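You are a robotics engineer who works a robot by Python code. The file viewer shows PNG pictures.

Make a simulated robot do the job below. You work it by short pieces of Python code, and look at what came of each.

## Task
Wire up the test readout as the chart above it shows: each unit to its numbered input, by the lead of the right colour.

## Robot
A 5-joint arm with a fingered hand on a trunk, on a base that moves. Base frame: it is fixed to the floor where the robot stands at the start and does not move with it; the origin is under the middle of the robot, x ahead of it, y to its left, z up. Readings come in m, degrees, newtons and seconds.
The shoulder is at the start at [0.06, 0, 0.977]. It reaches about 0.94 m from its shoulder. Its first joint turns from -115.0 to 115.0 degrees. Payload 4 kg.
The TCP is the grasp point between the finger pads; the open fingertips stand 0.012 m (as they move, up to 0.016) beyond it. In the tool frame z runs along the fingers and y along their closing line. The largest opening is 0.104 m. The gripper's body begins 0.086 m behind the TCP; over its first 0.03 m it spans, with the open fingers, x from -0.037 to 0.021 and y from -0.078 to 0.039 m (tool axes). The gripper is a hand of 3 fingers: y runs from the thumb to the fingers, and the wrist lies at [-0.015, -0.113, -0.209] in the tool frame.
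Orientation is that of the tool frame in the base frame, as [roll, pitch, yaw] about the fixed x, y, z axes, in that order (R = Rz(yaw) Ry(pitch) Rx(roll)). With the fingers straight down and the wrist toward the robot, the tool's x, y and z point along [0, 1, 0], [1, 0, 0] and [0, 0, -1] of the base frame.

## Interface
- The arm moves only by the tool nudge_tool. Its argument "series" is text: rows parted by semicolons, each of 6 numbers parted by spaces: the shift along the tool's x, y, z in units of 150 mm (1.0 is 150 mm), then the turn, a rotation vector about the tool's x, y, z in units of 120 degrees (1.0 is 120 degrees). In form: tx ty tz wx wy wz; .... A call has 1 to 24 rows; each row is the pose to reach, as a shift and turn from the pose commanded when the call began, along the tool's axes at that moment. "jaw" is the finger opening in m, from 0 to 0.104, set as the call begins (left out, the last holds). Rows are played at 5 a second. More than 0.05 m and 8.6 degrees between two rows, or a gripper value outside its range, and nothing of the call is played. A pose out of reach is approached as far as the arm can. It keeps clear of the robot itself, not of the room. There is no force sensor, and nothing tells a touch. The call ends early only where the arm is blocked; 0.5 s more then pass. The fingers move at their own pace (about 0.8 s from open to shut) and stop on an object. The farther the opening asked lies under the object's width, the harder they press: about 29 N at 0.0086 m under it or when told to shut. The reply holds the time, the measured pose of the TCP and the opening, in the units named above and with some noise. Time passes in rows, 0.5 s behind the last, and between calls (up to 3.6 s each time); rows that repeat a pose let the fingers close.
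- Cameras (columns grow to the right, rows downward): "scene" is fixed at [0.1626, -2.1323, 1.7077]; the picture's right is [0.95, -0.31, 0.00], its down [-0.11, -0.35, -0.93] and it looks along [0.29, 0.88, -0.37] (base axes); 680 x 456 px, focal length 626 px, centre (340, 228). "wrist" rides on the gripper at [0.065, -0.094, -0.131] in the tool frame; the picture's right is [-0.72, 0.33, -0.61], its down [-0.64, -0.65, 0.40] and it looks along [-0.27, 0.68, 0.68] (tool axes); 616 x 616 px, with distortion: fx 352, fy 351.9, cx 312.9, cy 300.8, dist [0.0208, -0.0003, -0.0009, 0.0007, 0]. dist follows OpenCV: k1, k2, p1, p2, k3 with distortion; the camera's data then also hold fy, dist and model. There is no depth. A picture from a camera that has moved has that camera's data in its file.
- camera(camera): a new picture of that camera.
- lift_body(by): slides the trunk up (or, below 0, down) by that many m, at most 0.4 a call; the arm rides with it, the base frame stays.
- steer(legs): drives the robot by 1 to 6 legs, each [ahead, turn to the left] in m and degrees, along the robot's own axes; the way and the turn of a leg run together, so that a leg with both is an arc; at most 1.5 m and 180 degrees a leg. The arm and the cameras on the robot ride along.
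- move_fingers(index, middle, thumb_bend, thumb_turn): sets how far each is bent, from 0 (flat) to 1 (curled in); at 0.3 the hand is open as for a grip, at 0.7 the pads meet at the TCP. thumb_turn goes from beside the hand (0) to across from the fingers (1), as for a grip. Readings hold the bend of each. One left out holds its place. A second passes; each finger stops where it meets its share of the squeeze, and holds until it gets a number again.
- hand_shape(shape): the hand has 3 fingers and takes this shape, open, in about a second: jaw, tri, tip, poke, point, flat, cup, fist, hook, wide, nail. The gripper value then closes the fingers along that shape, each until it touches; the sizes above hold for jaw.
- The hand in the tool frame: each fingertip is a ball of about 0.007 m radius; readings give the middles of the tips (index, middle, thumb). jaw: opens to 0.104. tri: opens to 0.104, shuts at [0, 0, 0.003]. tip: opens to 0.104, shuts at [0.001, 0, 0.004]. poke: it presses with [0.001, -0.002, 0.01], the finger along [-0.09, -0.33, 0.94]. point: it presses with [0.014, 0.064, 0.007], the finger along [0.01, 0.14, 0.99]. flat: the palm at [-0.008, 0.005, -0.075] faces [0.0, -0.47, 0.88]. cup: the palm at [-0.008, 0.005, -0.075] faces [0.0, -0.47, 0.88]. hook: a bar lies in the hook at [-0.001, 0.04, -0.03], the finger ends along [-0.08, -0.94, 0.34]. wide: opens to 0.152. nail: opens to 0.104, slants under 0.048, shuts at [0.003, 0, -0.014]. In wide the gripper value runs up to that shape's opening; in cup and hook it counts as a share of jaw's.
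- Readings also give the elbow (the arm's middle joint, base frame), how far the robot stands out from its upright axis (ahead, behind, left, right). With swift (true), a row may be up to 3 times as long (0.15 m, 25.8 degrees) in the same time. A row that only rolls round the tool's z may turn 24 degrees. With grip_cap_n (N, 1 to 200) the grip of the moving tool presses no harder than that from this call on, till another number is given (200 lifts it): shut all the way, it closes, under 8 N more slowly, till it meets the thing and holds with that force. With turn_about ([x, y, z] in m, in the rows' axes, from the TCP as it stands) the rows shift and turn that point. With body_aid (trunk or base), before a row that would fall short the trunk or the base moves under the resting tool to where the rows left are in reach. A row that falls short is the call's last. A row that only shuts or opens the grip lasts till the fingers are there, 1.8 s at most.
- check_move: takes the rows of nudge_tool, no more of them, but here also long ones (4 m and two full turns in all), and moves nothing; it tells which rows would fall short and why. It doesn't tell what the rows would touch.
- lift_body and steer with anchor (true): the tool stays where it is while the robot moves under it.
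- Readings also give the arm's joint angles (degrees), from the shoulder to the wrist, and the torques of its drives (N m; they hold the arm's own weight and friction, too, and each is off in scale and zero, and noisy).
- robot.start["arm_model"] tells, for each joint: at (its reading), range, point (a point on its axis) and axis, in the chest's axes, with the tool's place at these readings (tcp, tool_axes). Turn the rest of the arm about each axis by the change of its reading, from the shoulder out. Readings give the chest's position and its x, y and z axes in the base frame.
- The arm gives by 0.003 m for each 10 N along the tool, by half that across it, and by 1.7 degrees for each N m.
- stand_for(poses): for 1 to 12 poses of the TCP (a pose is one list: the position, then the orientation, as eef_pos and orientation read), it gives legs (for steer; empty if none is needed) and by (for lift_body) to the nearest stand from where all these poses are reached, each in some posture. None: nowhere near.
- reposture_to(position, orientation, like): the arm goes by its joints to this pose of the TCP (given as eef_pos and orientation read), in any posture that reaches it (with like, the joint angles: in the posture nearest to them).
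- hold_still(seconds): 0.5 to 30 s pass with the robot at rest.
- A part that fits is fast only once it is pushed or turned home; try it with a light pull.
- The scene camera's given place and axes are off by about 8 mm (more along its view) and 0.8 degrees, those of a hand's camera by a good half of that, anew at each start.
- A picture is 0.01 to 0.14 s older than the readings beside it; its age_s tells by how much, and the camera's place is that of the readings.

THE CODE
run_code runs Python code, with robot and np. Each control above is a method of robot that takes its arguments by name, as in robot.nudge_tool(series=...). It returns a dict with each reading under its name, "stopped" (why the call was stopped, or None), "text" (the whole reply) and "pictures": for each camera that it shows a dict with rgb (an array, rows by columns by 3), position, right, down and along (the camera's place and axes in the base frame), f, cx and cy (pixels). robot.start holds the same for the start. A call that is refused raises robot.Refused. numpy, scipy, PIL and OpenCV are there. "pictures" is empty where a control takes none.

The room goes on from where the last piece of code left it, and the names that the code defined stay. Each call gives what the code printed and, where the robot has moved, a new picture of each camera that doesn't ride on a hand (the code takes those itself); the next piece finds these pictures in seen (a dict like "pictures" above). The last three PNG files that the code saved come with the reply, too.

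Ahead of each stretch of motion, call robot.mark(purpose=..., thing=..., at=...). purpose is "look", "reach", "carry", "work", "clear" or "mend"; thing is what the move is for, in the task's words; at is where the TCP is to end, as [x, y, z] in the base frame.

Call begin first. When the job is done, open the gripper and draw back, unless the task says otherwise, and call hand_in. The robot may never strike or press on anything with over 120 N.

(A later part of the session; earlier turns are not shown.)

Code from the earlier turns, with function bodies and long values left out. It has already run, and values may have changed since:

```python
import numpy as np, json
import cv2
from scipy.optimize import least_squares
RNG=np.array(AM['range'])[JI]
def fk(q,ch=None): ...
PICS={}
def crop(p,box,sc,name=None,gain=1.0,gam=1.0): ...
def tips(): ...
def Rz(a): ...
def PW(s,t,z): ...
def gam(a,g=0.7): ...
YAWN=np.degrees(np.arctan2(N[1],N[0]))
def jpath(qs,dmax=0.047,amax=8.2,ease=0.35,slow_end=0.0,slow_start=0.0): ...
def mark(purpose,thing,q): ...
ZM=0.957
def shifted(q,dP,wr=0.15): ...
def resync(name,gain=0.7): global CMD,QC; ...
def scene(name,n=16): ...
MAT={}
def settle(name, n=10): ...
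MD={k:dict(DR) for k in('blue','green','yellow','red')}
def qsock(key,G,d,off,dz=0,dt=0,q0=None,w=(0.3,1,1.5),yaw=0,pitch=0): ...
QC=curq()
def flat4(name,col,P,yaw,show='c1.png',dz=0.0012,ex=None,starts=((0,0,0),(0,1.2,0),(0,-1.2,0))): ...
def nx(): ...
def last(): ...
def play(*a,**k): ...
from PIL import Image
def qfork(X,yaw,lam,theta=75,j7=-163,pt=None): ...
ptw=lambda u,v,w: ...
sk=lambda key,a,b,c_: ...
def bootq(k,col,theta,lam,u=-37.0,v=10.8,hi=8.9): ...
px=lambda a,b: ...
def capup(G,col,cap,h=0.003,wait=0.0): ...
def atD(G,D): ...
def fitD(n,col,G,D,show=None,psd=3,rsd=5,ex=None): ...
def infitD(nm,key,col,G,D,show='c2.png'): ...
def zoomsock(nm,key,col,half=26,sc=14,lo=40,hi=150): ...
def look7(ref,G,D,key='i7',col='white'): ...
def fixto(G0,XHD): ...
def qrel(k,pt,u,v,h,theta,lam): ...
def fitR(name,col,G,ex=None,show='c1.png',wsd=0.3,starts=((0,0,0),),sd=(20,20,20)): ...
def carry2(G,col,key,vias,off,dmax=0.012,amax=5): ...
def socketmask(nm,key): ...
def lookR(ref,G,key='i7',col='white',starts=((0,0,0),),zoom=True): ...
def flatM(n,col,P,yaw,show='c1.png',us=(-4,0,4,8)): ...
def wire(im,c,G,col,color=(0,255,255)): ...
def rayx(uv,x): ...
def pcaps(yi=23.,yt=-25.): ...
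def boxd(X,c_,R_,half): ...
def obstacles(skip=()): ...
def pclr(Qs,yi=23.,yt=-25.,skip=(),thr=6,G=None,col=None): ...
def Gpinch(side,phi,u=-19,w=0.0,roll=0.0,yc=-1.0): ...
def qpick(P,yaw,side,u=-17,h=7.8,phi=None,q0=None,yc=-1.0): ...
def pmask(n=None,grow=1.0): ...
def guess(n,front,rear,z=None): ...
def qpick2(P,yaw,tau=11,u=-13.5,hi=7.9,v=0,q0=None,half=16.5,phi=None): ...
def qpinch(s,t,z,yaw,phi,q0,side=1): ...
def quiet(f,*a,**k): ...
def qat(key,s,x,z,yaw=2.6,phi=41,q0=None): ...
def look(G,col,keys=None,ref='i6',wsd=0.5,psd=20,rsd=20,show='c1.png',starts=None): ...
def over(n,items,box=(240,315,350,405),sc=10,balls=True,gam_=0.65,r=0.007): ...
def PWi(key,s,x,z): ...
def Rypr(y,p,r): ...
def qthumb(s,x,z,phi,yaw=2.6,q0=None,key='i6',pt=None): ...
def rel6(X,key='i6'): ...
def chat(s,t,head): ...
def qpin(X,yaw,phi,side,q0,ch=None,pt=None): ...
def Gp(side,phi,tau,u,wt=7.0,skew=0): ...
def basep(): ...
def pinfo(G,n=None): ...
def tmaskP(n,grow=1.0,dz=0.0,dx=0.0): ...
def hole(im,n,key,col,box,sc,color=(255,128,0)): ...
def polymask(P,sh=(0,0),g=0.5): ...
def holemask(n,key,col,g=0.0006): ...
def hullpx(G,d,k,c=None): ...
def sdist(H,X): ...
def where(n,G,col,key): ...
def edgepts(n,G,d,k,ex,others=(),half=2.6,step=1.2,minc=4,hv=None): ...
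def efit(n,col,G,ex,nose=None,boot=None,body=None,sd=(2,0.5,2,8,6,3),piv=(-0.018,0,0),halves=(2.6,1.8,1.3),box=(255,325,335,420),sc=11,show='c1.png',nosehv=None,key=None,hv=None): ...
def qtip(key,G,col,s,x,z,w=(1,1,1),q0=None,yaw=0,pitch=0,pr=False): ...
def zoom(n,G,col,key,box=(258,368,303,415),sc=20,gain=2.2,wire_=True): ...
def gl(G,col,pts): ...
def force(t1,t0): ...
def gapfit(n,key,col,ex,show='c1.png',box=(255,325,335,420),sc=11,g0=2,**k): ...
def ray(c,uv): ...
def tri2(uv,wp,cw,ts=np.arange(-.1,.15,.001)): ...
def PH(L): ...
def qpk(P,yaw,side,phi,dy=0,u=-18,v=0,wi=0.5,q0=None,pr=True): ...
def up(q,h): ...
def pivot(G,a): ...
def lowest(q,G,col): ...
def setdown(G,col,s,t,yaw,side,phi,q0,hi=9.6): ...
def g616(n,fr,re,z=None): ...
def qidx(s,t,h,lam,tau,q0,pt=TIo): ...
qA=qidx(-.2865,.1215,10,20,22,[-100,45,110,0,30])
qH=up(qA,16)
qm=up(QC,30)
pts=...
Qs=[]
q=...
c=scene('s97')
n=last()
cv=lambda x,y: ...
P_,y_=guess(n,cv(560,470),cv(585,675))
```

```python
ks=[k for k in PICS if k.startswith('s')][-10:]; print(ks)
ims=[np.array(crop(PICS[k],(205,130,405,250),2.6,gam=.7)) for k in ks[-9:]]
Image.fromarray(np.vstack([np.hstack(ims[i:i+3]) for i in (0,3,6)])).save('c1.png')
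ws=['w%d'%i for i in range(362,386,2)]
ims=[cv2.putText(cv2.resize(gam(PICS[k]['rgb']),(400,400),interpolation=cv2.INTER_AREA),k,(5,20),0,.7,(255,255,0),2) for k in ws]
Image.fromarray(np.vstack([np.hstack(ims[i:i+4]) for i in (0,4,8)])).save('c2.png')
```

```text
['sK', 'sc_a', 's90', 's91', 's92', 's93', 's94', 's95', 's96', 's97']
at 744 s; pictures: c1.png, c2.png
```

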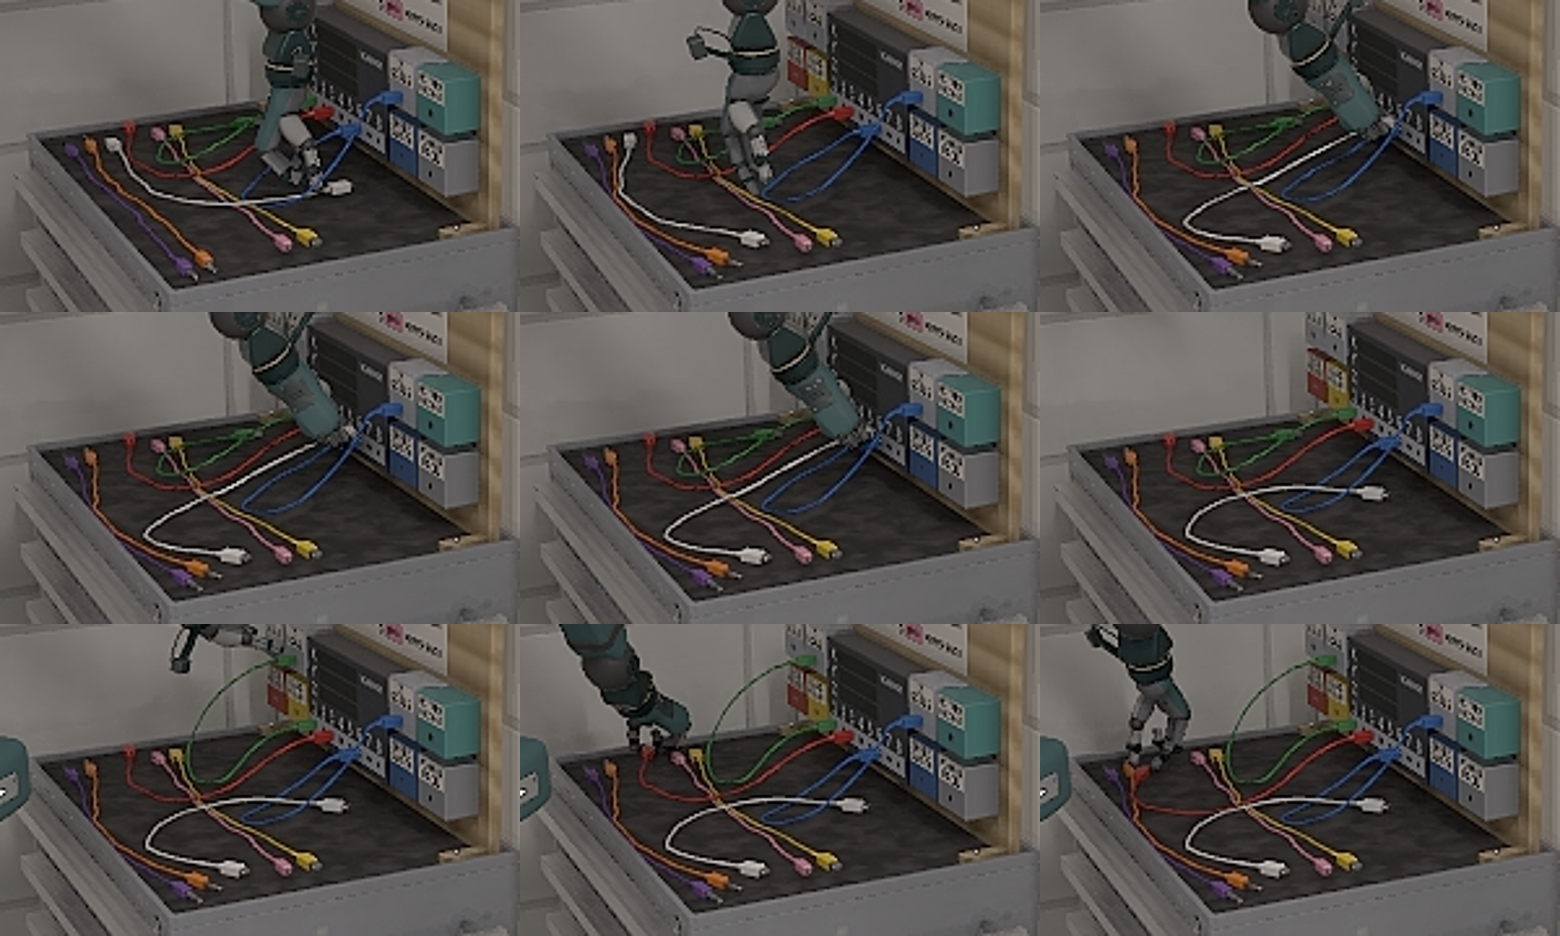

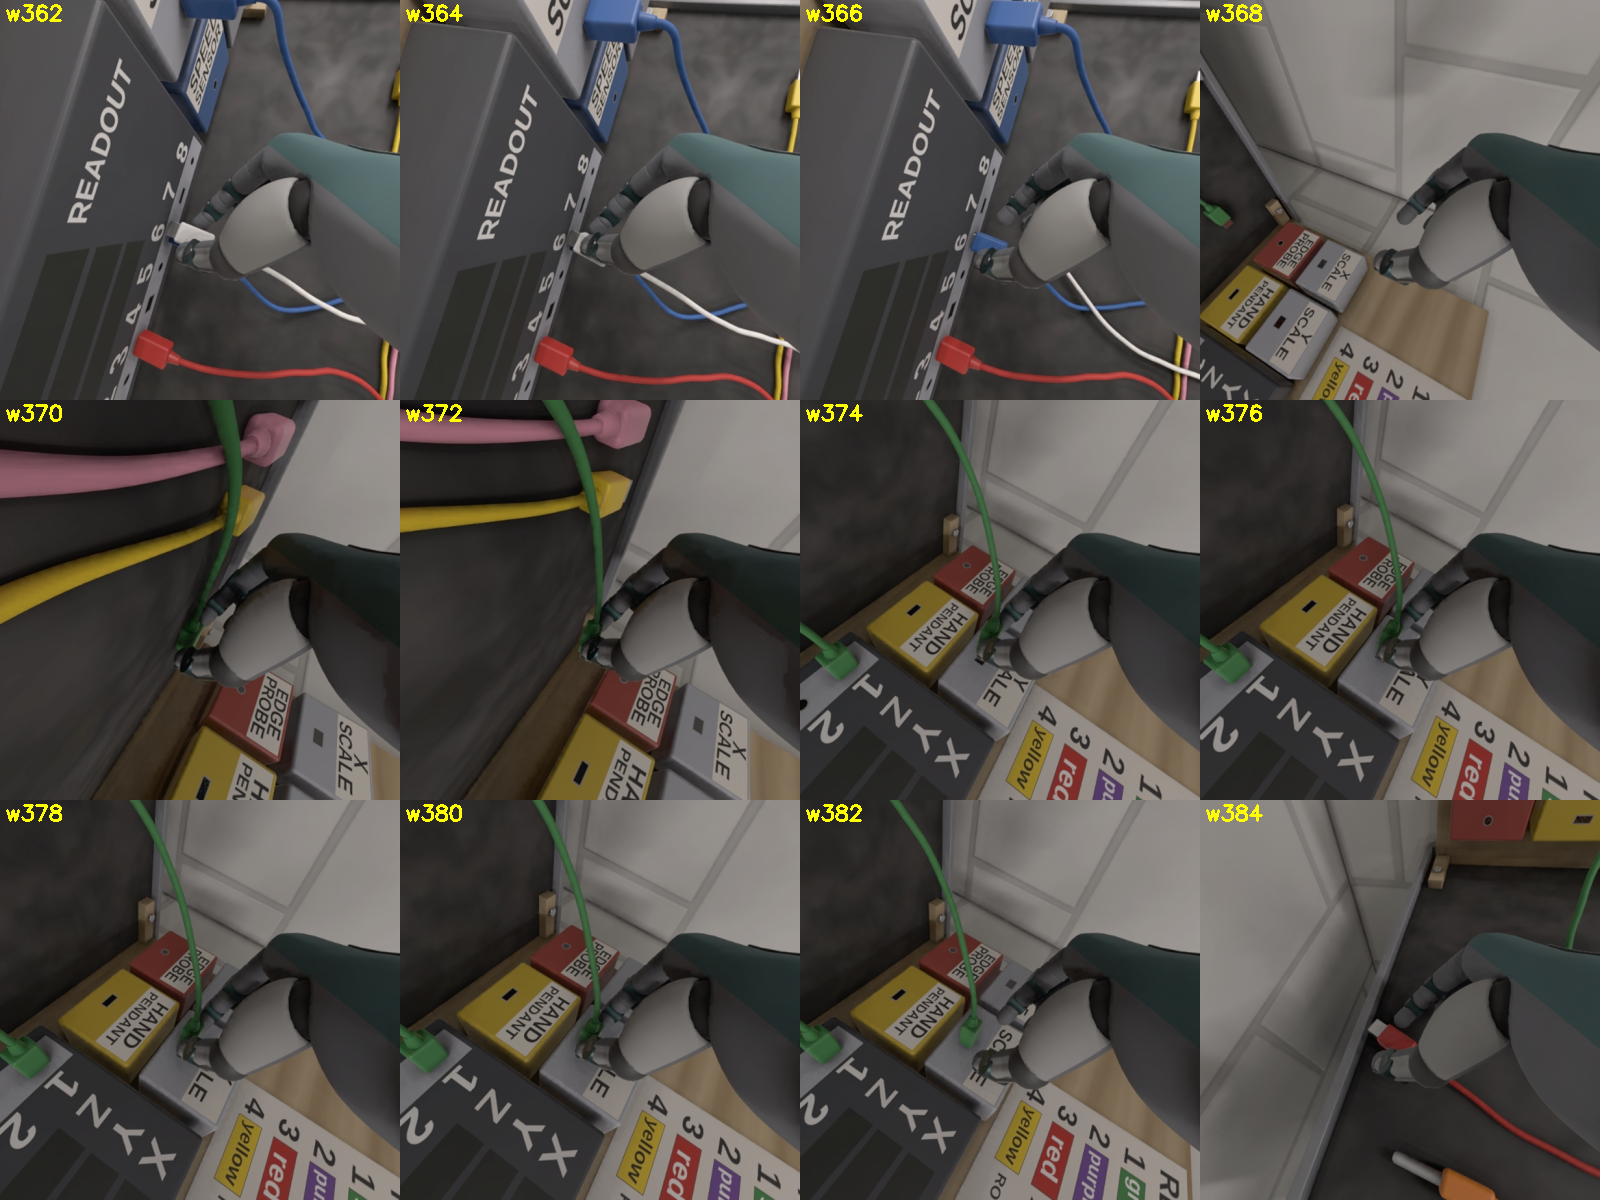

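```python
for (s_,t_,y_) in [(-.03,.14,2),(-.05,.14,2),(-.07,.14,3),(-.03,.12,1),(-.05,.12,1),(-.07,.12,2),(-.09,.12,3),(-.07,.10,1),(-.10,.10,2),(-.10,.14,4)]:
    print(s_,t_,end=' '); q=qpk(PW(s_,t_,ZM+.0072),YAWN+y_,-1,64,u=-18,wi=1.6,q0=[-90,50,100,-30,-100]); print('   ',[x for x in pclr([q],skip=('redL',),thr=5) if x[1] not in('idx1','th1') or x[2]!='mat'])
for phi,tau in ((64,10),(50,10)):
    G=Gp(-1,phi,tau,-18,wt=5)
    q,e=qsock('EDG',G,MD['orange'],-.029,q0=[-90,55,80,-20,-80],w=(0.0001,1,1)); print(phi,q.round(1),e,pclr([q],yi=13,yt=-14,thr=4))
G=Gp(-1,64,8,-18,wt=5); q,e=qsock('X',G,MD['red'],-.012,q0=[-90,55,80,-20,-80],w=(1,1,1)); print(q.round(1),e,pclr([q],yi=13,yt=-14,thr=8))
G=Gp(-1,64,17,-18,wt=7); q,e=qsock('HND',G,MD['white'],-.008,q0=[-90,55,80,-20,-80],w=(1,1,1)); print(q.round(1),e,pclr([q],yi=13,yt=-14,thr=8))
```

```text
-0.03 0.14 q [-94.6  68.8  72.  -27.  -78. ] tau 5.2 index [-17.3  13.3   1.6] thumb [-18.7 -13.3   4.8]
    [(4.7, 'idx2', 'mat', 0)]
-0.05 0.14 q [-95.5  67.1  77.2 -32.2 -75.7] tau 2.5 index [-17.3  13.4   1.6] thumb [-18.7 -13.4   3.6]
    []
-0.07 0.14 q [-96.4  65.3  81.6 -34.7 -75.8] tau 2.6 index [-17.3  13.4   1.6] thumb [-18.7 -13.4   3.6]
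    []
-0.03 0.12 q [-93.5  67.1  75.7 -28.9 -78.2] tau 5.5 index [-17.3  13.3   1.6] thumb [-18.7 -13.3   4.9]
    [(-3.8, 'flange', '~green Y', 0), (4.6, 'idx2', 'mat', 0)]
-0.05 0.12 q [-94.4  65.6  80.6 -33.9 -76. ] tau 2.8 index [-17.3  13.4   1.6] thumb [-18.7 -13.4   3.7]
    []
-0.07 0.12 q [-95.3  63.8  85.  -36.4 -76.1] tau 2.9 index [-17.3  13.4   1.6] thumb [-18.7 -13.4   3.8]
    []
-0.09 0.12 q [-96.3  62.2  89.  -38.9 -76. ] tau 2.9 index [-17.3  13.4   1.6] thumb [-18.7 -13.4   3.7]
    [(4.9, 'idx3', 'yellowL', 0)]
-0.07 0.1 q [-94.2  62.5  88.1 -37.9 -76.4] tau 3.4 index [-17.3  13.4   1.6] thumb [-18.7 -13.4   4. ]
    [(-7.9, 'th3', '~green Y', 0)]
-0.1 0.1 q [-95.7  60.6  94.1 -42.9 -75.1] tau 1.8 index [-17.3  13.4   1.6] thumb [-18.7 -13.4   3.2]
    [(-2.3, 'th3', '~green Y', 0), (-1.6, 'idx2', 'yellowL', 0), (-1.5, 'idx3', 'yellowL', 0), (2.9, 'th2', '~green Y', 0), (4.1, 'cam', 'mat', 0)]
-0.1 0.14 q [-97.9  63.1  87.9 -39.9 -74.4] tau 0.9 index [-17.3  13.4   1.6] thumb [-18.7 -13.4   2.8]
    [(2.3, 'cam', 'mat', 0), (4.4, 'th3', 'yellowL', 0)]
64 [-92.2  62.3  72.6 -20.4 -79. ] [3.6 0.  0. ] []
50 [-92.1  63.2  60.9   5.1 -74.8] [-2.6 -0.  -0. ] []
[-92.2  53.3  74.6 -12.4 -80.1] [0.2 0.2 0.5] []
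[-87.4  55.5  83.7 -18.5 -88.9] [-0.1 -0.1 -0.2] [(-11.9, 'palmI', '~green Y', 0), (-4.4, 'palmM', '~green Y', 0)]
at 744 s; pictures: none, as the robot has not moved
```

```python
def qends(P,yaw,q0,A=(19.8,2.0,1.6),B=(-34.6,-9.0,3.0),dh=0,pr=False):
    "index at A, thumb at B (mm, plug frame); returns q with the middle of the tips between them"
    A=np.array(A)/1000;B=np.array(B)/1000; X=P+Rz(yaw)@((A+B)/2)+[0,0,dh/1000]; d=Rz(yaw)@(A-B); d/=np.linalg.norm(d); ax=np.array([0,1,.03]); ax/=np.linalg.norm(ax)
    def f(q):
        Pq,R=fk(q); return np.r_[(Pq+R@np.array([0,-.0008,.0035])-X)*1e4,(R@ax-d)*300]
    s_=least_squares(f,np.clip(np.array(q0,float),RNG[:,0]+.6,RNG[:,1]-.6),bounds=(RNG[:,0]+.5,RNG[:,1]-.5))
    if np.abs(s_.fun).max()>.5: print('!! qends',s_.fun.round(1))
    return s_.x
P_,y_=MAT['redL']; qE=qends(P_,y_,[-100,47,91,20,-30]); print(qE.round(1),pclr([qE],yi=32,yt=-33,thr=5))
for s_,t_,yw,h in [(-.24,.125,42,30),(-.16,.15,20,35),(-.10,.145,3,25),(-.05,.13,-6,0),(-.05,.14,-6,0),(-.06,.135,0,0)]:
    q=qends(PW(s_,t_,ZM+.0072),YAWN+yw,qE,dh=h); print(s_,t_,q.round(1),pclr([q],yi=27,yt=-28,thr=8,skip=('redL',)))
```

```text
[-102.7   42.5  111.3  -15.5  -31.9] [(1.2, 'th1', 'mat', 0), (1.7, 'idx1', 'mat', 0), (3.0, 'idx1', 'redL', 0), (3.1, 'th1', 'redL', 0)]
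-0.24 0.125 [-100.6   45.    95.8    1.5   -9. ] []
-0.16 0.15 [-96.4  53.8  77.9  10.2  13.8] []
-0.1 0.145 [-92.5  59.8  70.3   8.3  31.2] []
-0.05 0.13 [-89.2  66.8  62.6   6.3  39.2] [(-26.4, 'flange', '~green Y', 0), (-0.0, 'palmM', '~green Y', 0), (1.2, 'th1', 'mat', 0), (1.9, 'idx1', 'mat', 0)]
-0.05 0.14 [-89.8  67.8  60.7   6.8  40. ] [(-23.1, 'flange', '~green Y', 0), (1.2, 'th1', 'mat', 0), (1.9, 'idx1', 'mat', 0), (4.0, 'palmM', '~green Y', 0)]
-0.06 0.135 [-90.1  66.9  60.6  10.7  32. ] [(-15.9, 'flange', '~green Y', 0), (0.0, 'palmM', '~green Y', 0), (1.2, 'th1', 'mat', 0), (1.8, 'idx1', 'mat', 0)]
at 744 s; pictures: none, as the robot has not moved
```

```python
AE,BE=(19.8,4.5,1.6),(-34.5,-9.5,2.6)
for s_,t_,yw in [(-.06,.145,0),(-.07,.145,0),(-.07,.145,-5),(-.08,.14,-5),(-.09,.14,-5),(-.08,.13,-5),(-.09,.13,-8),(-.10,.13,-8)]:
    q=qends(PW(s_,t_,ZM+.0072),YAWN+yw,qE,A=AE,B=BE); print(s_,t_,yw,q.round(1),[x for x in pclr([q],yi=27,yt=-28,thr=8,skip=('redL',)) if x[2]!='mat'])
```

```text
-0.06 0.145 0 [-90.9  68.6  56.7  13.3  28.9] [(-6.4, 'flange', '~green Y', 0)]
-0.07 0.145 0 [-91.3  66.9  60.2  11.3  29.5] [(-3.8, 'flange', '~green Y', 0)]
-0.07 0.145 -5 [-91.1  66.1  63.6   6.7  36.2] [(-8.7, 'flange', '~green Y', 0), (1.7, 'palmM', '~green Y', 0)]
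-0.08 0.14 -5 [-91.3  64.2  67.6   4.5  36.4] [(-5.2, 'flange', '~green Y', 0), (-4.8, 'palmM', '~green Y', 0)]
-0.09 0.14 -5 [-91.7  62.9  70.6   2.6  37. ] [(-4.1, 'palmM', '~green Y', 0), (0.9, 'flange', '~green Y', 0)]
-0.08 0.13 -5 [-90.7  63.2  69.4   3.9  35.6] [(-12.3, 'palmM', '~green Y', 0), (-5.8, 'flange', '~green Y', 0)]
-0.09 0.13 -8 [-91.   61.7  74.2  -1.1  40.3] [(-16.0, 'palmM', '~green Y', 0), (1.2, 'flange', '~green Y', 0), (7.2, 'th3', '~green Y', 0)]
-0.1 0.13 -8 [-91.5  60.5  76.8  -2.9  41. ] [(-14.3, 'palmM', '~green Y', 0)]
at 744 s; pictures: none, as the robot has not moved
```

```python
resync(last(),0.8)
P_,y_=MAT['redL']; qE=qends(P_,y_,qE,A=AE,B=BE); qH=up(qE,13)
Qs=jpath([QC,up(QC,16),up(qE,22),qH],slow_end=.01); print(len(Qs),pclr(Qs[2:],yi=32,yt=-33,thr=4))
mark('reach','red plug',qE); play(Qs,jaw=.052); n=nx(); settle(n); print(n,tips())
G,(P2,y2)=flat4(n,'red',*MAT['redL'],ex=pmask(n),show='c1.png')
crop(PICS[n],(150,260,400,510),4,'c2.png',gam=.7)
```

```text
12 [(3.0, 'idx1', 'redL', 6)]
t 747.2 rows 12 stopped None | err mm [ 0.1 -0.1  0.6] deg [-0.02  0.14 -0.19] | q [-103.1   40.6  112.9  -16.9  -35.4] gap 0.0501
settled after 3
w390 [[ 0.0002  0.0333  0.0038]
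 [-0.0082 -0.003  -0.0463]
 [ 0.0006 -0.0327  0.003 ]]
flat [-0.2859  0.087 ] yaw 61.6 moved [-0.2 -0.2] 0.2 rms 12.5
theta -71.9 nose down 42.0 left side down -8.7 front XHD [ 6.8 -4.8 18.8] index [25.   6.1 15.8] thumb [-39.  -10.1  15.7]
at 747 s; pictures: scene, c1.png, c2.png
```

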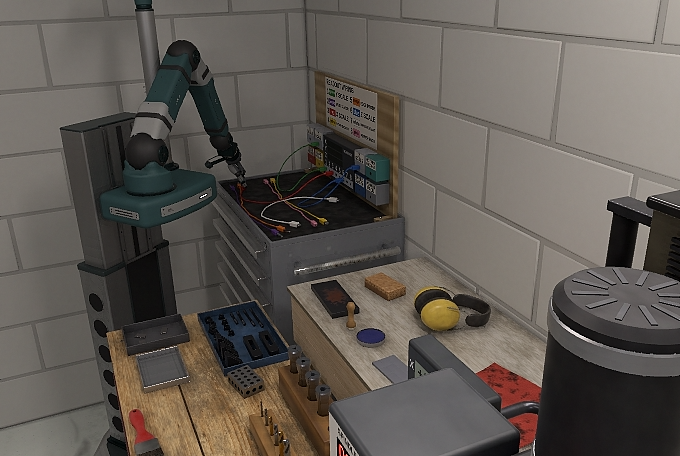

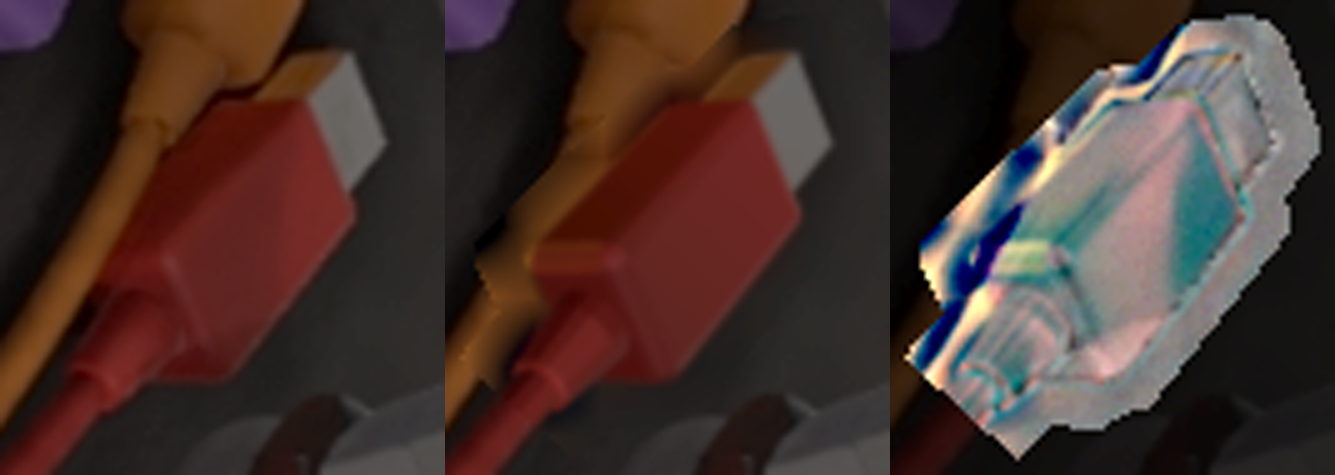

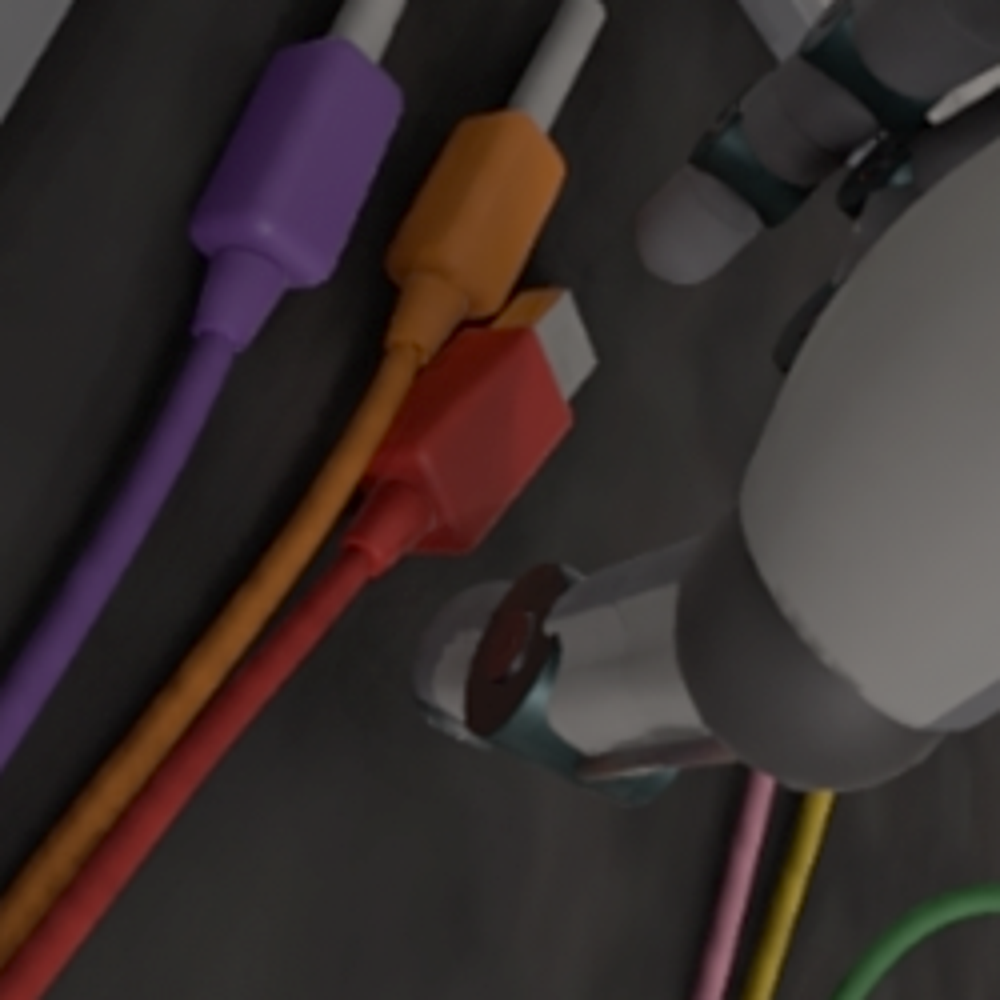

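```python
q1=up(QC,-8); q2=up(QC,-14.0); play([q1,q2]); play([q2],jaw=0.0,cap=6,hold=2); n=nx(); settle(n); print(n,tips())
G,(P2,y2)=flat4(n,'red',P2,y2,ex=pmask(n),show='c1.png')
crop(PICS[n],(150,260,400,510),4,'c2.png',gam=.7)
```

```text
t 748.0 rows 2 stopped None | err mm [ 0.4 -0.4  1.4] deg [-0.06  0.17 -0.19] | q [-103.1   42.7  112.2  -18.2  -35.4] gap 0.0503
t 749.6 rows 3 stopped None | err mm [ 0.1 -0.8  1. ] deg [-0.1   0.2  -0.19] | q [-103.1   42.7  112.3  -18.2  -35.4] gap 0.036
w391 [[ 0.0002  0.0252  0.0041]
 [-0.0086 -0.0028 -0.0537]
 [-0.0008 -0.0265  0.0027]]
flat [-0.2879  0.0874] yaw 58.9 moved [-0.6  1.9] -2.7 rms 13.2
theta -68.4 nose down 42.4 left side down -6.9 front XHD [3.4 3.3 8. ] index [17.8  2.6  1.7] thumb [-31.5 -13.2   3. ]
at 750 s; pictures: scene, c1.png, c2.png
```

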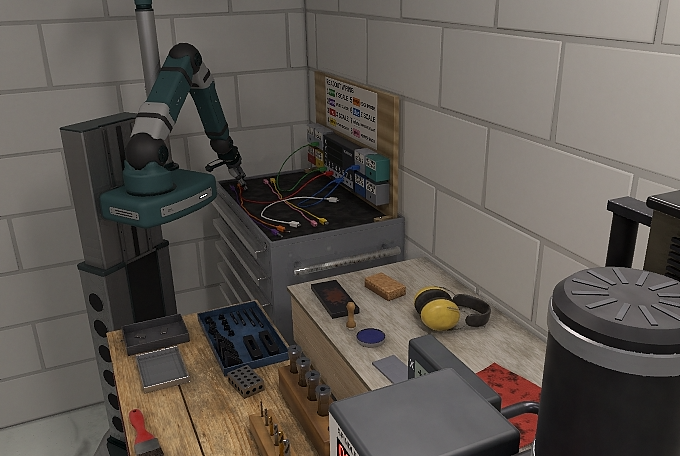

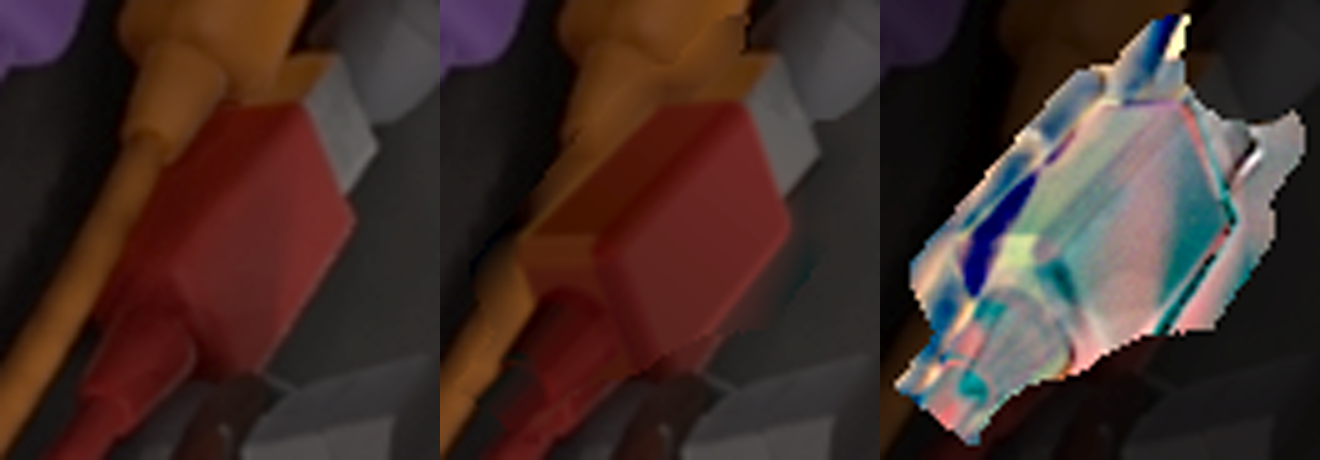

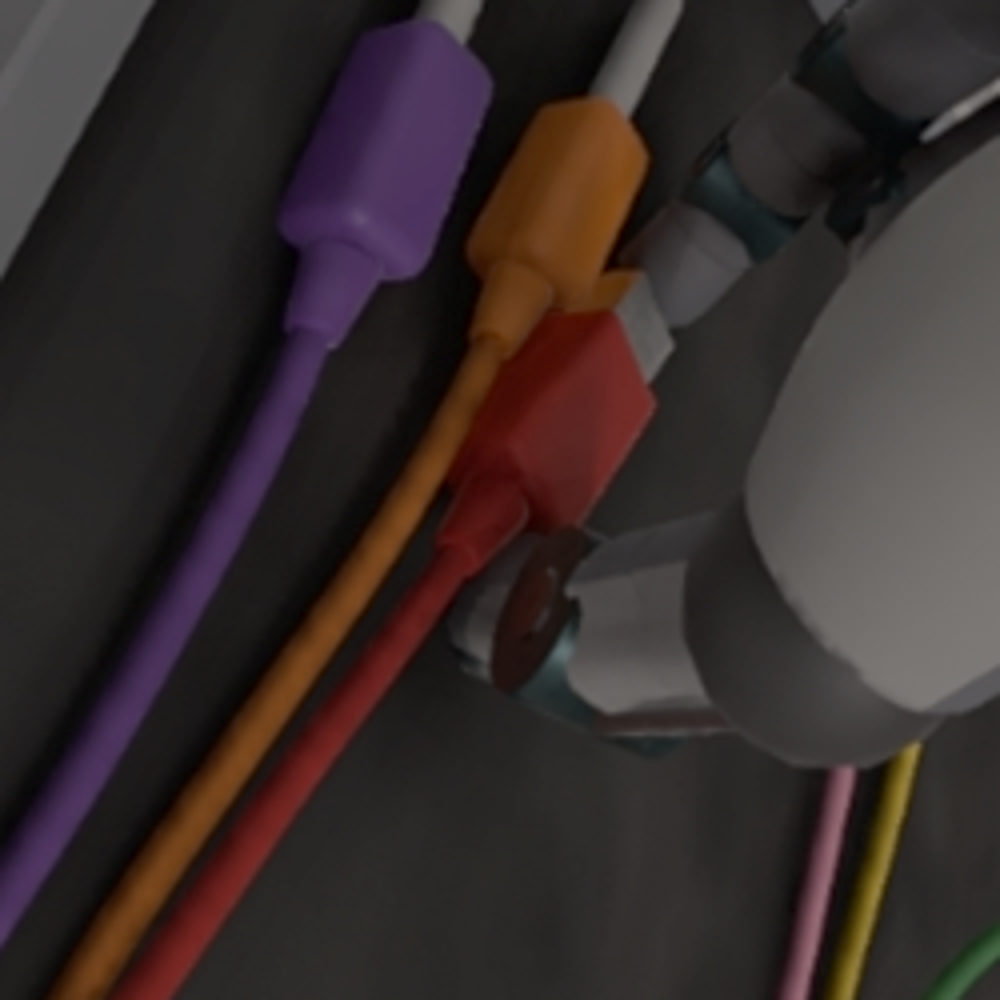

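```python
GE=G; W=[QC]; q=QC
for s_,t_,yw,h in [(-.278,.093,59,14),(-.24,.125,44,32),(-.165,.148,20,38)]:
    q=qends(PW(s_,t_,ZM+.0072),YAWN+yw,q,A=AE,B=BE,dh=h); W.append(q)
Qs=jpath(W,dmax=.025,amax=6,slow_start=.005); print(len(Qs),pclr(Qs[2:],yi=26,yt=-27,thr=6,skip=('redL',),G=GE,col='red'))
qF=qends(PW(-.072,.146,ZM+.0072),YAWN-4,q,A=AE,B=BE)
mark('carry','red plug',qF); play(Qs); n=nx(); settle(n); print(n,tips())
crop(PICS[n],(150,260,400,510),4,'c2.png',gam=.7); c=scene('s98'); crop(c,(205,130,365,230),7,'c1.png',gam=.7)
```

```text
11 []
t 752.3 rows 11 stopped None | err mm [0.4 0.5 0.6] deg [-0.26  0.13  0.04] | q [-96.8  53.   78.7  10.4  10.4] gap 0.0
settled after 3
w392 [[ 0.003   0.0014  0.003 ]
 [-0.0088 -0.0029 -0.0498]
 [-0.0007 -0.0085  0.003 ]]
at 753 s; pictures: scene, c2.png, c1.png
```

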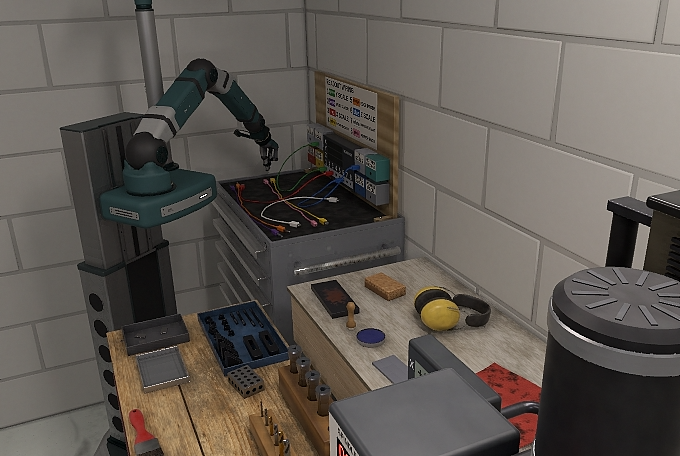

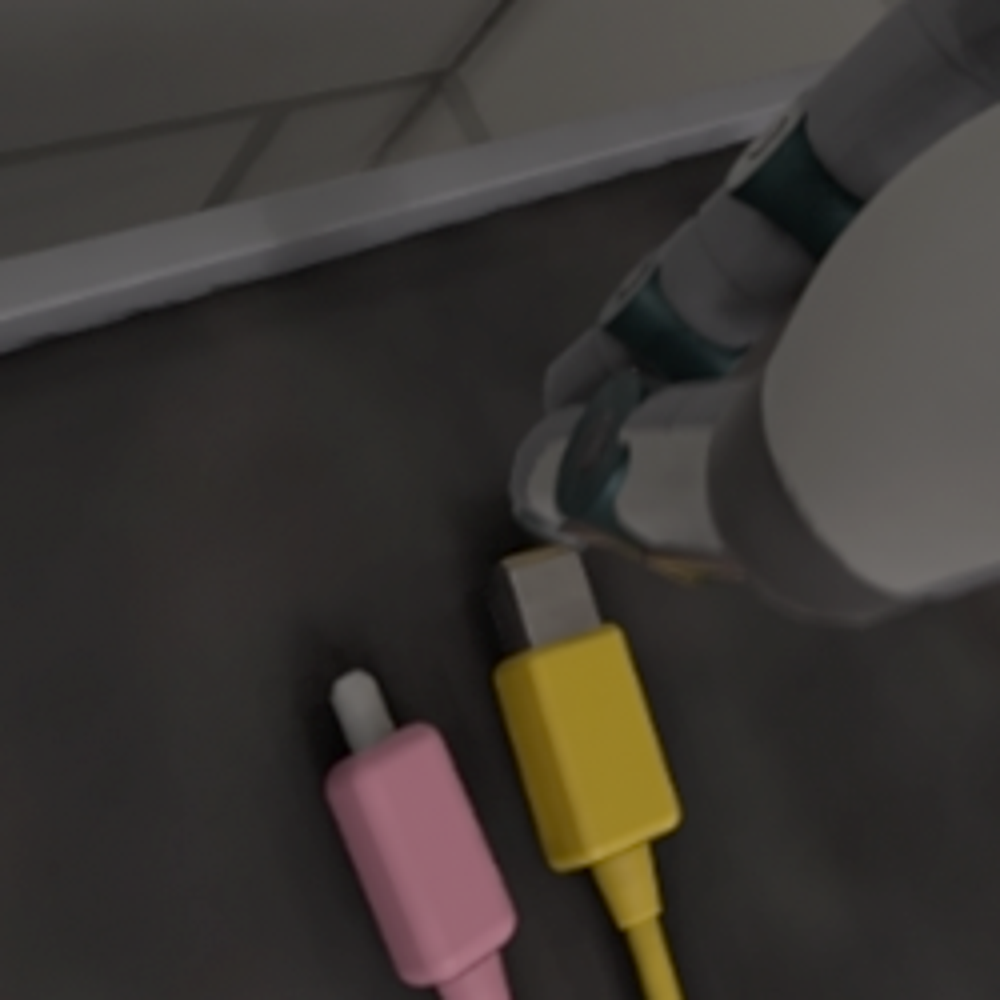

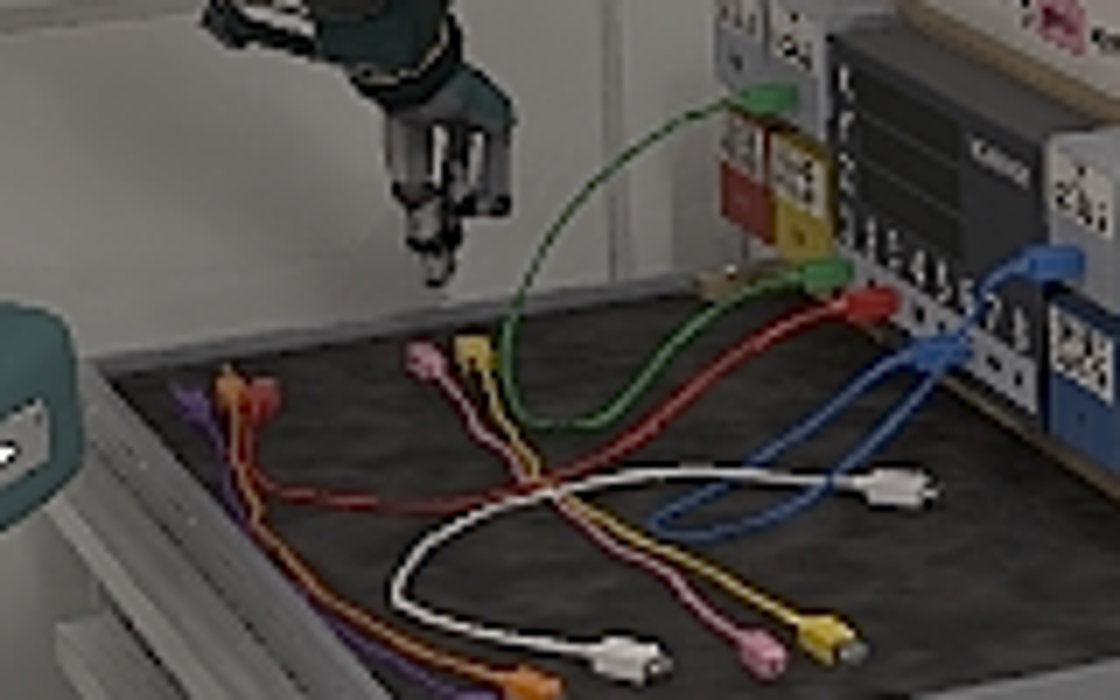

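```python
AE,BE=(19.8,-0.5,1.6),(-34.8,-6.8,5.6)
P_,y_=MAT['redL']; qE=qends(P_,y_,qE,A=AE,B=BE); qH=up(qE,22)
Qs=jpath([QC,up(qE,40),qH],slow_end=.012); print(len(Qs),pclr(Qs,yi=32,yt=-33,thr=4))
mark('mend','red plug',qE); play(Qs,jaw=.052); n=nx(); settle(n); print(n,tips())
crop(PICS[n],(150,260,400,510),4,'c2.png',gam=.7)
```

```text
8 []
t 755.2 rows 8 stopped None | err mm [-0.2 -0.7  1.2] deg [-0.06  0.09  0.05] | q [-102.3   39.5  108.5   -5.2  -25.9] gap 0.0501
settled after 2
w393 [[-0.0006  0.0327  0.0041]
 [-0.0091 -0.0048 -0.0469]
 [ 0.     -0.0338  0.0024]]
at 755 s; pictures: scene, c2.png
```

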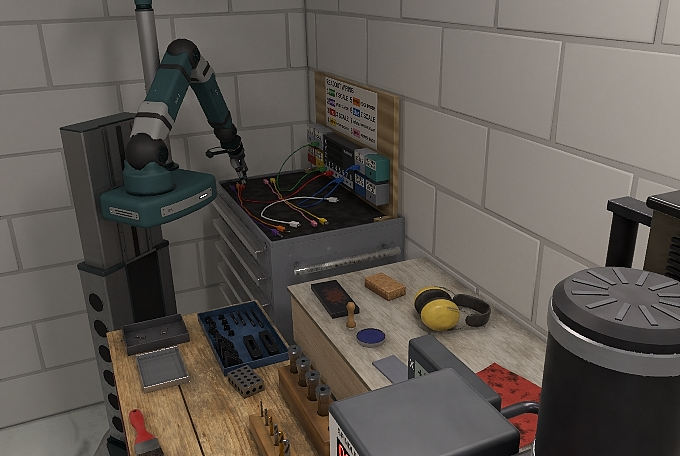

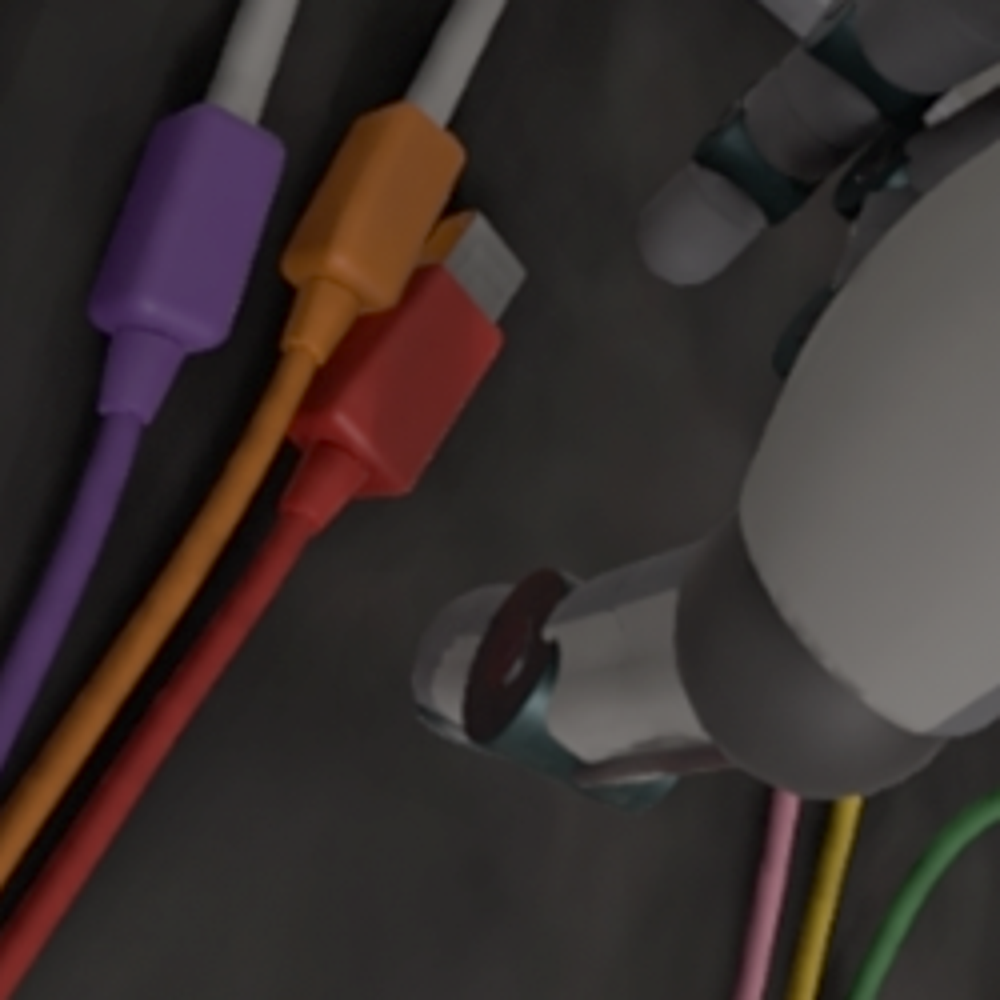

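```python
n=last(); P_,y_=guess(n,cv(455,300),cv(345,455)); G,(P2,y2)=flat4(n,'red',P_,y_,ex=pmask(n),show='c1.png')
G,(P3,y3)=flat4(n,'orange',*MAT['orangeL'],ex=pmask(n),show=None)
G,(P3,y3)=flat4(n,'purple',*MAT['purpleL'],ex=pmask(n),show=None)
```

```text
flat [-0.2924  0.0961] yaw 66.1 moved [-1.   0.7] 0.6 rms 12.1
theta -86.3 nose down 35.1 left side down -10.7 front XHD [18.4 -4.  28.6] index [ 20.3 -12.   24.5] thumb [-46.1 -13.7  29. ]
flat [-0.3052  0.117 ] yaw 77.4 moved [1.  4.6] -3.0 rms 10.4
theta -99.3 nose down 31.8 left side down -17.2 front XHD [37.1 11.4 32.7] index [ -0.1 -32.8  24.4] thumb [-65.5 -21.5  28.8]
flat [-0.3325  0.1034] yaw 88.7 moved [0.3 0.6] 0.3 rms 8.8
theta -111.2 nose down 27.4 left side down -23.2 front XHD [57.  -4.  15.6] index [  7.7 -59.1  24.4] thumb [-54.2 -35.2  28.8]
at 755 s; pictures: c1.png
```

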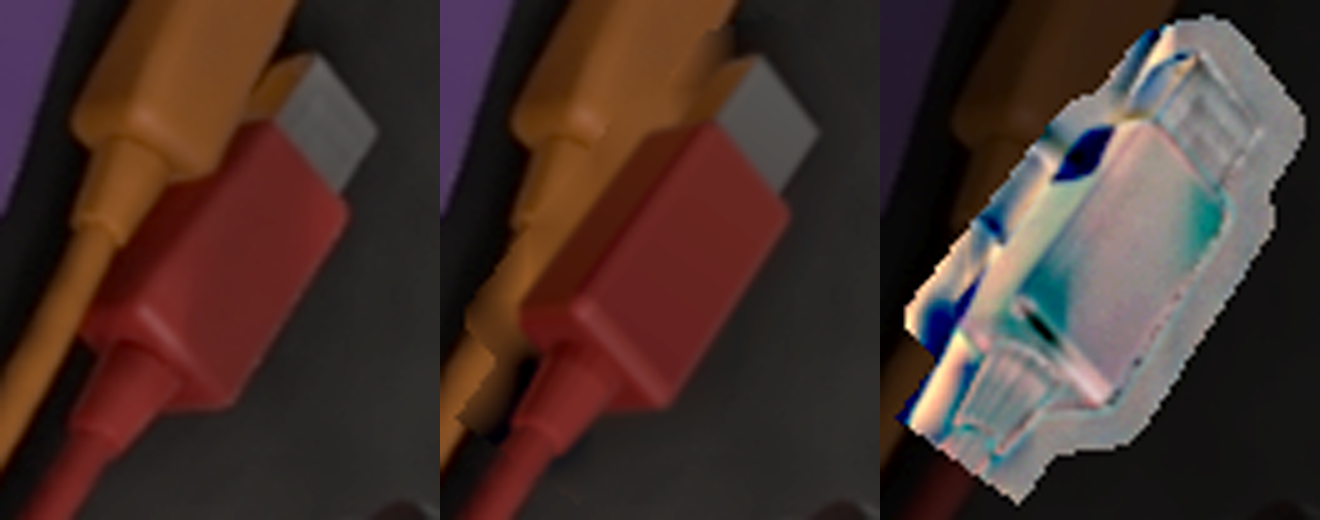

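```python
MAT['redL']=(P2,y2); MAT['orangeL']=(PW(-.3052,.117,ZM+.0072),YAWN+77.4); resync(last(),0.8)
qE=qends(P2,y2,qE,A=AE,B=BE); Qs=jpath([QC,up(qE,12),up(qE,0.3)],slow_end=.005,dmax=.015); print(len(Qs),pclr(Qs,yi=32,yt=-33,thr=3))
play(Qs); n=nx(); settle(n); print(n,tips())
G,(P3,y3)=flat4(n,'red',P2,y2,ex=pmask(n),show='c1.png')
Image.fromarray(over(n,[((P3,Rz(y3)),'red',(0,255,255))],box=(240,300,350,440),sc=7)).save('c2.png')
```

```text
4 [(1.8, 'idx1', 'mat', 3)]
t 756.5 rows 4 stopped None | err mm [-0.1 -0.3 -0.5] deg [ 0.08  0.   -0.14] | q [-103.6   42.7  108.3   -9.4  -30.1] gap 0.0499
settled after 6
w394 [[-0.0006  0.0327  0.0041]
 [-0.0091 -0.0048 -0.0469]
 [ 0.     -0.0338  0.0024]]
flat [-0.2929  0.0954] yaw 66.1 moved [-0.8  0.2] 0.0 rms 12.5
theta -80.9 nose down 36.6 left side down -10.3 front XHD [4.1 1.7 8.8] index [26.4 -0.7  2.2] thumb [-39.6  -7.6   6.4]
at 756 s; pictures: scene, c1.png, c2.png
```

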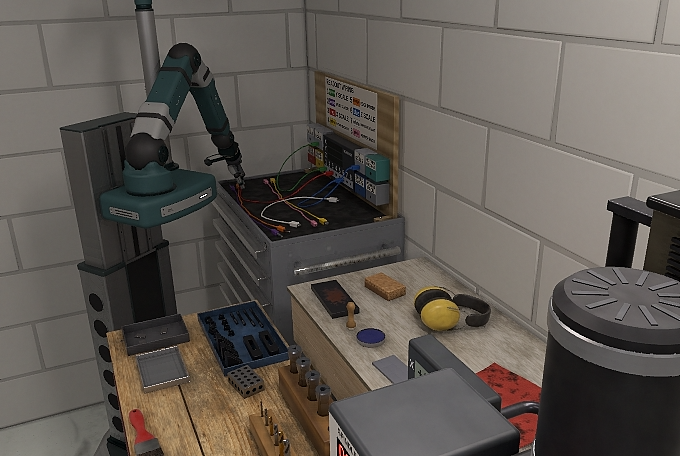

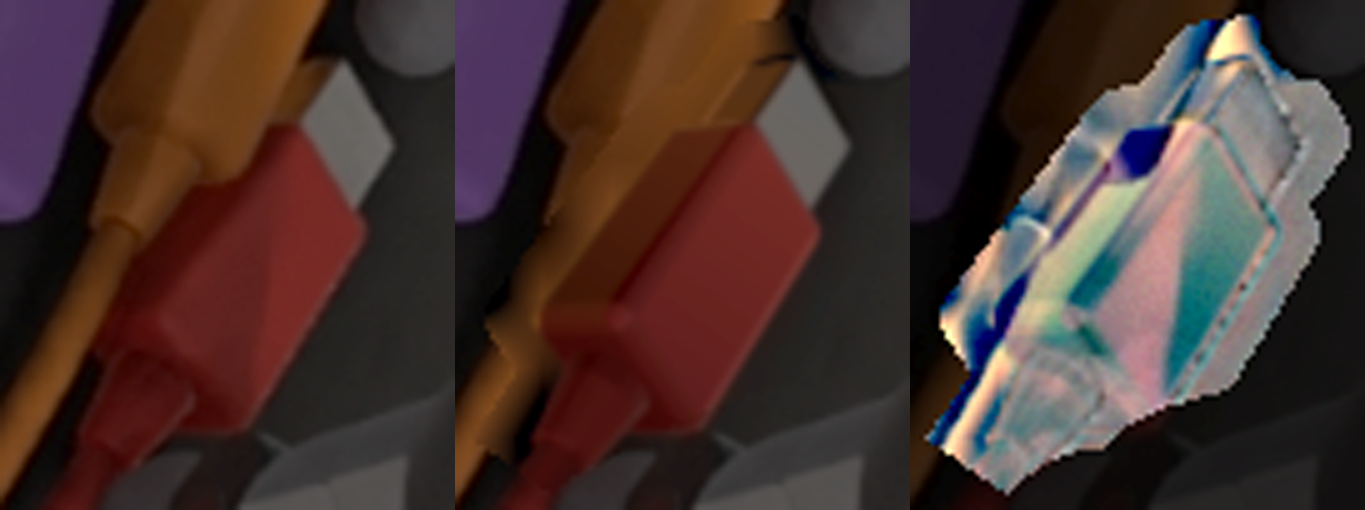

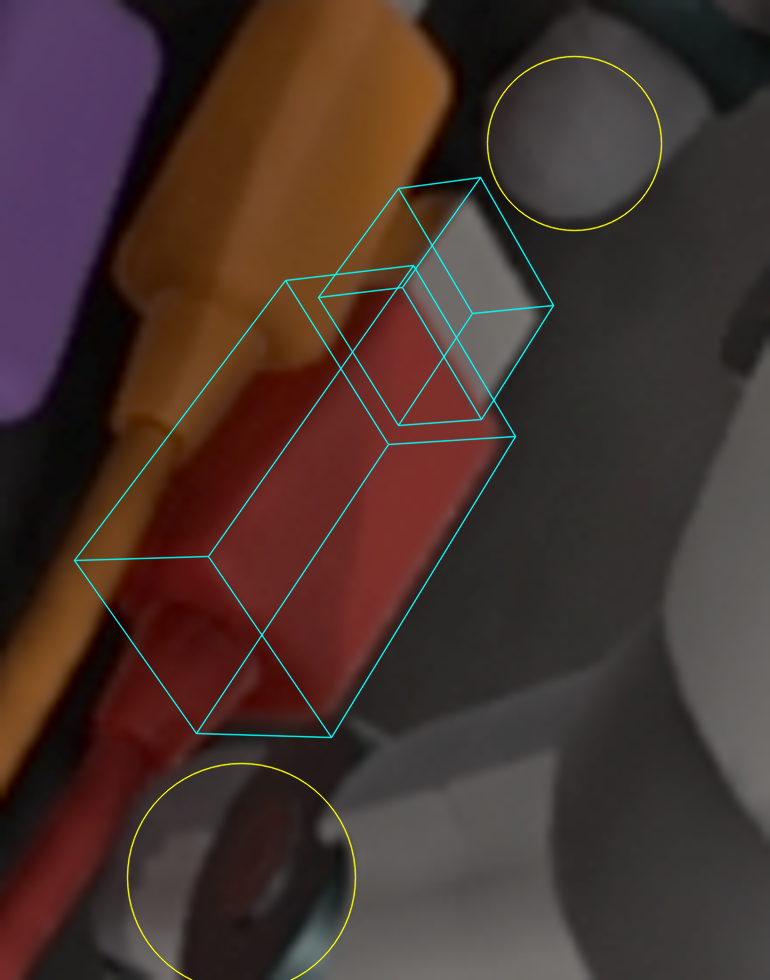

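```python
q2=shifted(QC,Rz(y3)@[-.0008,.0008,-.0008]); play([q2]); play([q2],jaw=0.0,cap=7,hold=2); n=nx(); settle(n); print(n,tips())
G,(P4,y4)=flat4(n,'red',P3,y3,ex=pmask(n),show=None)
Image.fromarray(over(n,[((P4,Rz(y4)),'red',(0,255,255))],box=(240,300,350,440),sc=7)).save('c2.png')
```

```text
t 756.9 rows 1 stopped None | err mm [-0.  -0.3  0.1] deg [ 0.07 -0.02 -0.11] | q [-103.7   42.8  108.5   -9.7  -30.1] gap 0.0499
t 758.4 rows 3 stopped None | err mm [-0.1  0.1  0.5] deg [ 0.23  0.01 -0.11] | q [-103.7   42.7  108.5   -9.7  -30. ] gap 0.0369
w395 [[ 0.0007  0.0271  0.0033]
 [-0.0089 -0.0038 -0.052 ]
 [-0.0002 -0.0252  0.0031]]
flat [-0.2945  0.0998] yaw 66.9 moved [3.4 3.2] 0.8 rms 13.1
theta -81.8 nose down 36.5 left side down -10.7 front XHD [ 5.5  5.2 10.3] index [17.1 -2.1  2.5] thumb [-34.7  -8.6   5.1]
at 758 s; pictures: scene, c2.png
```

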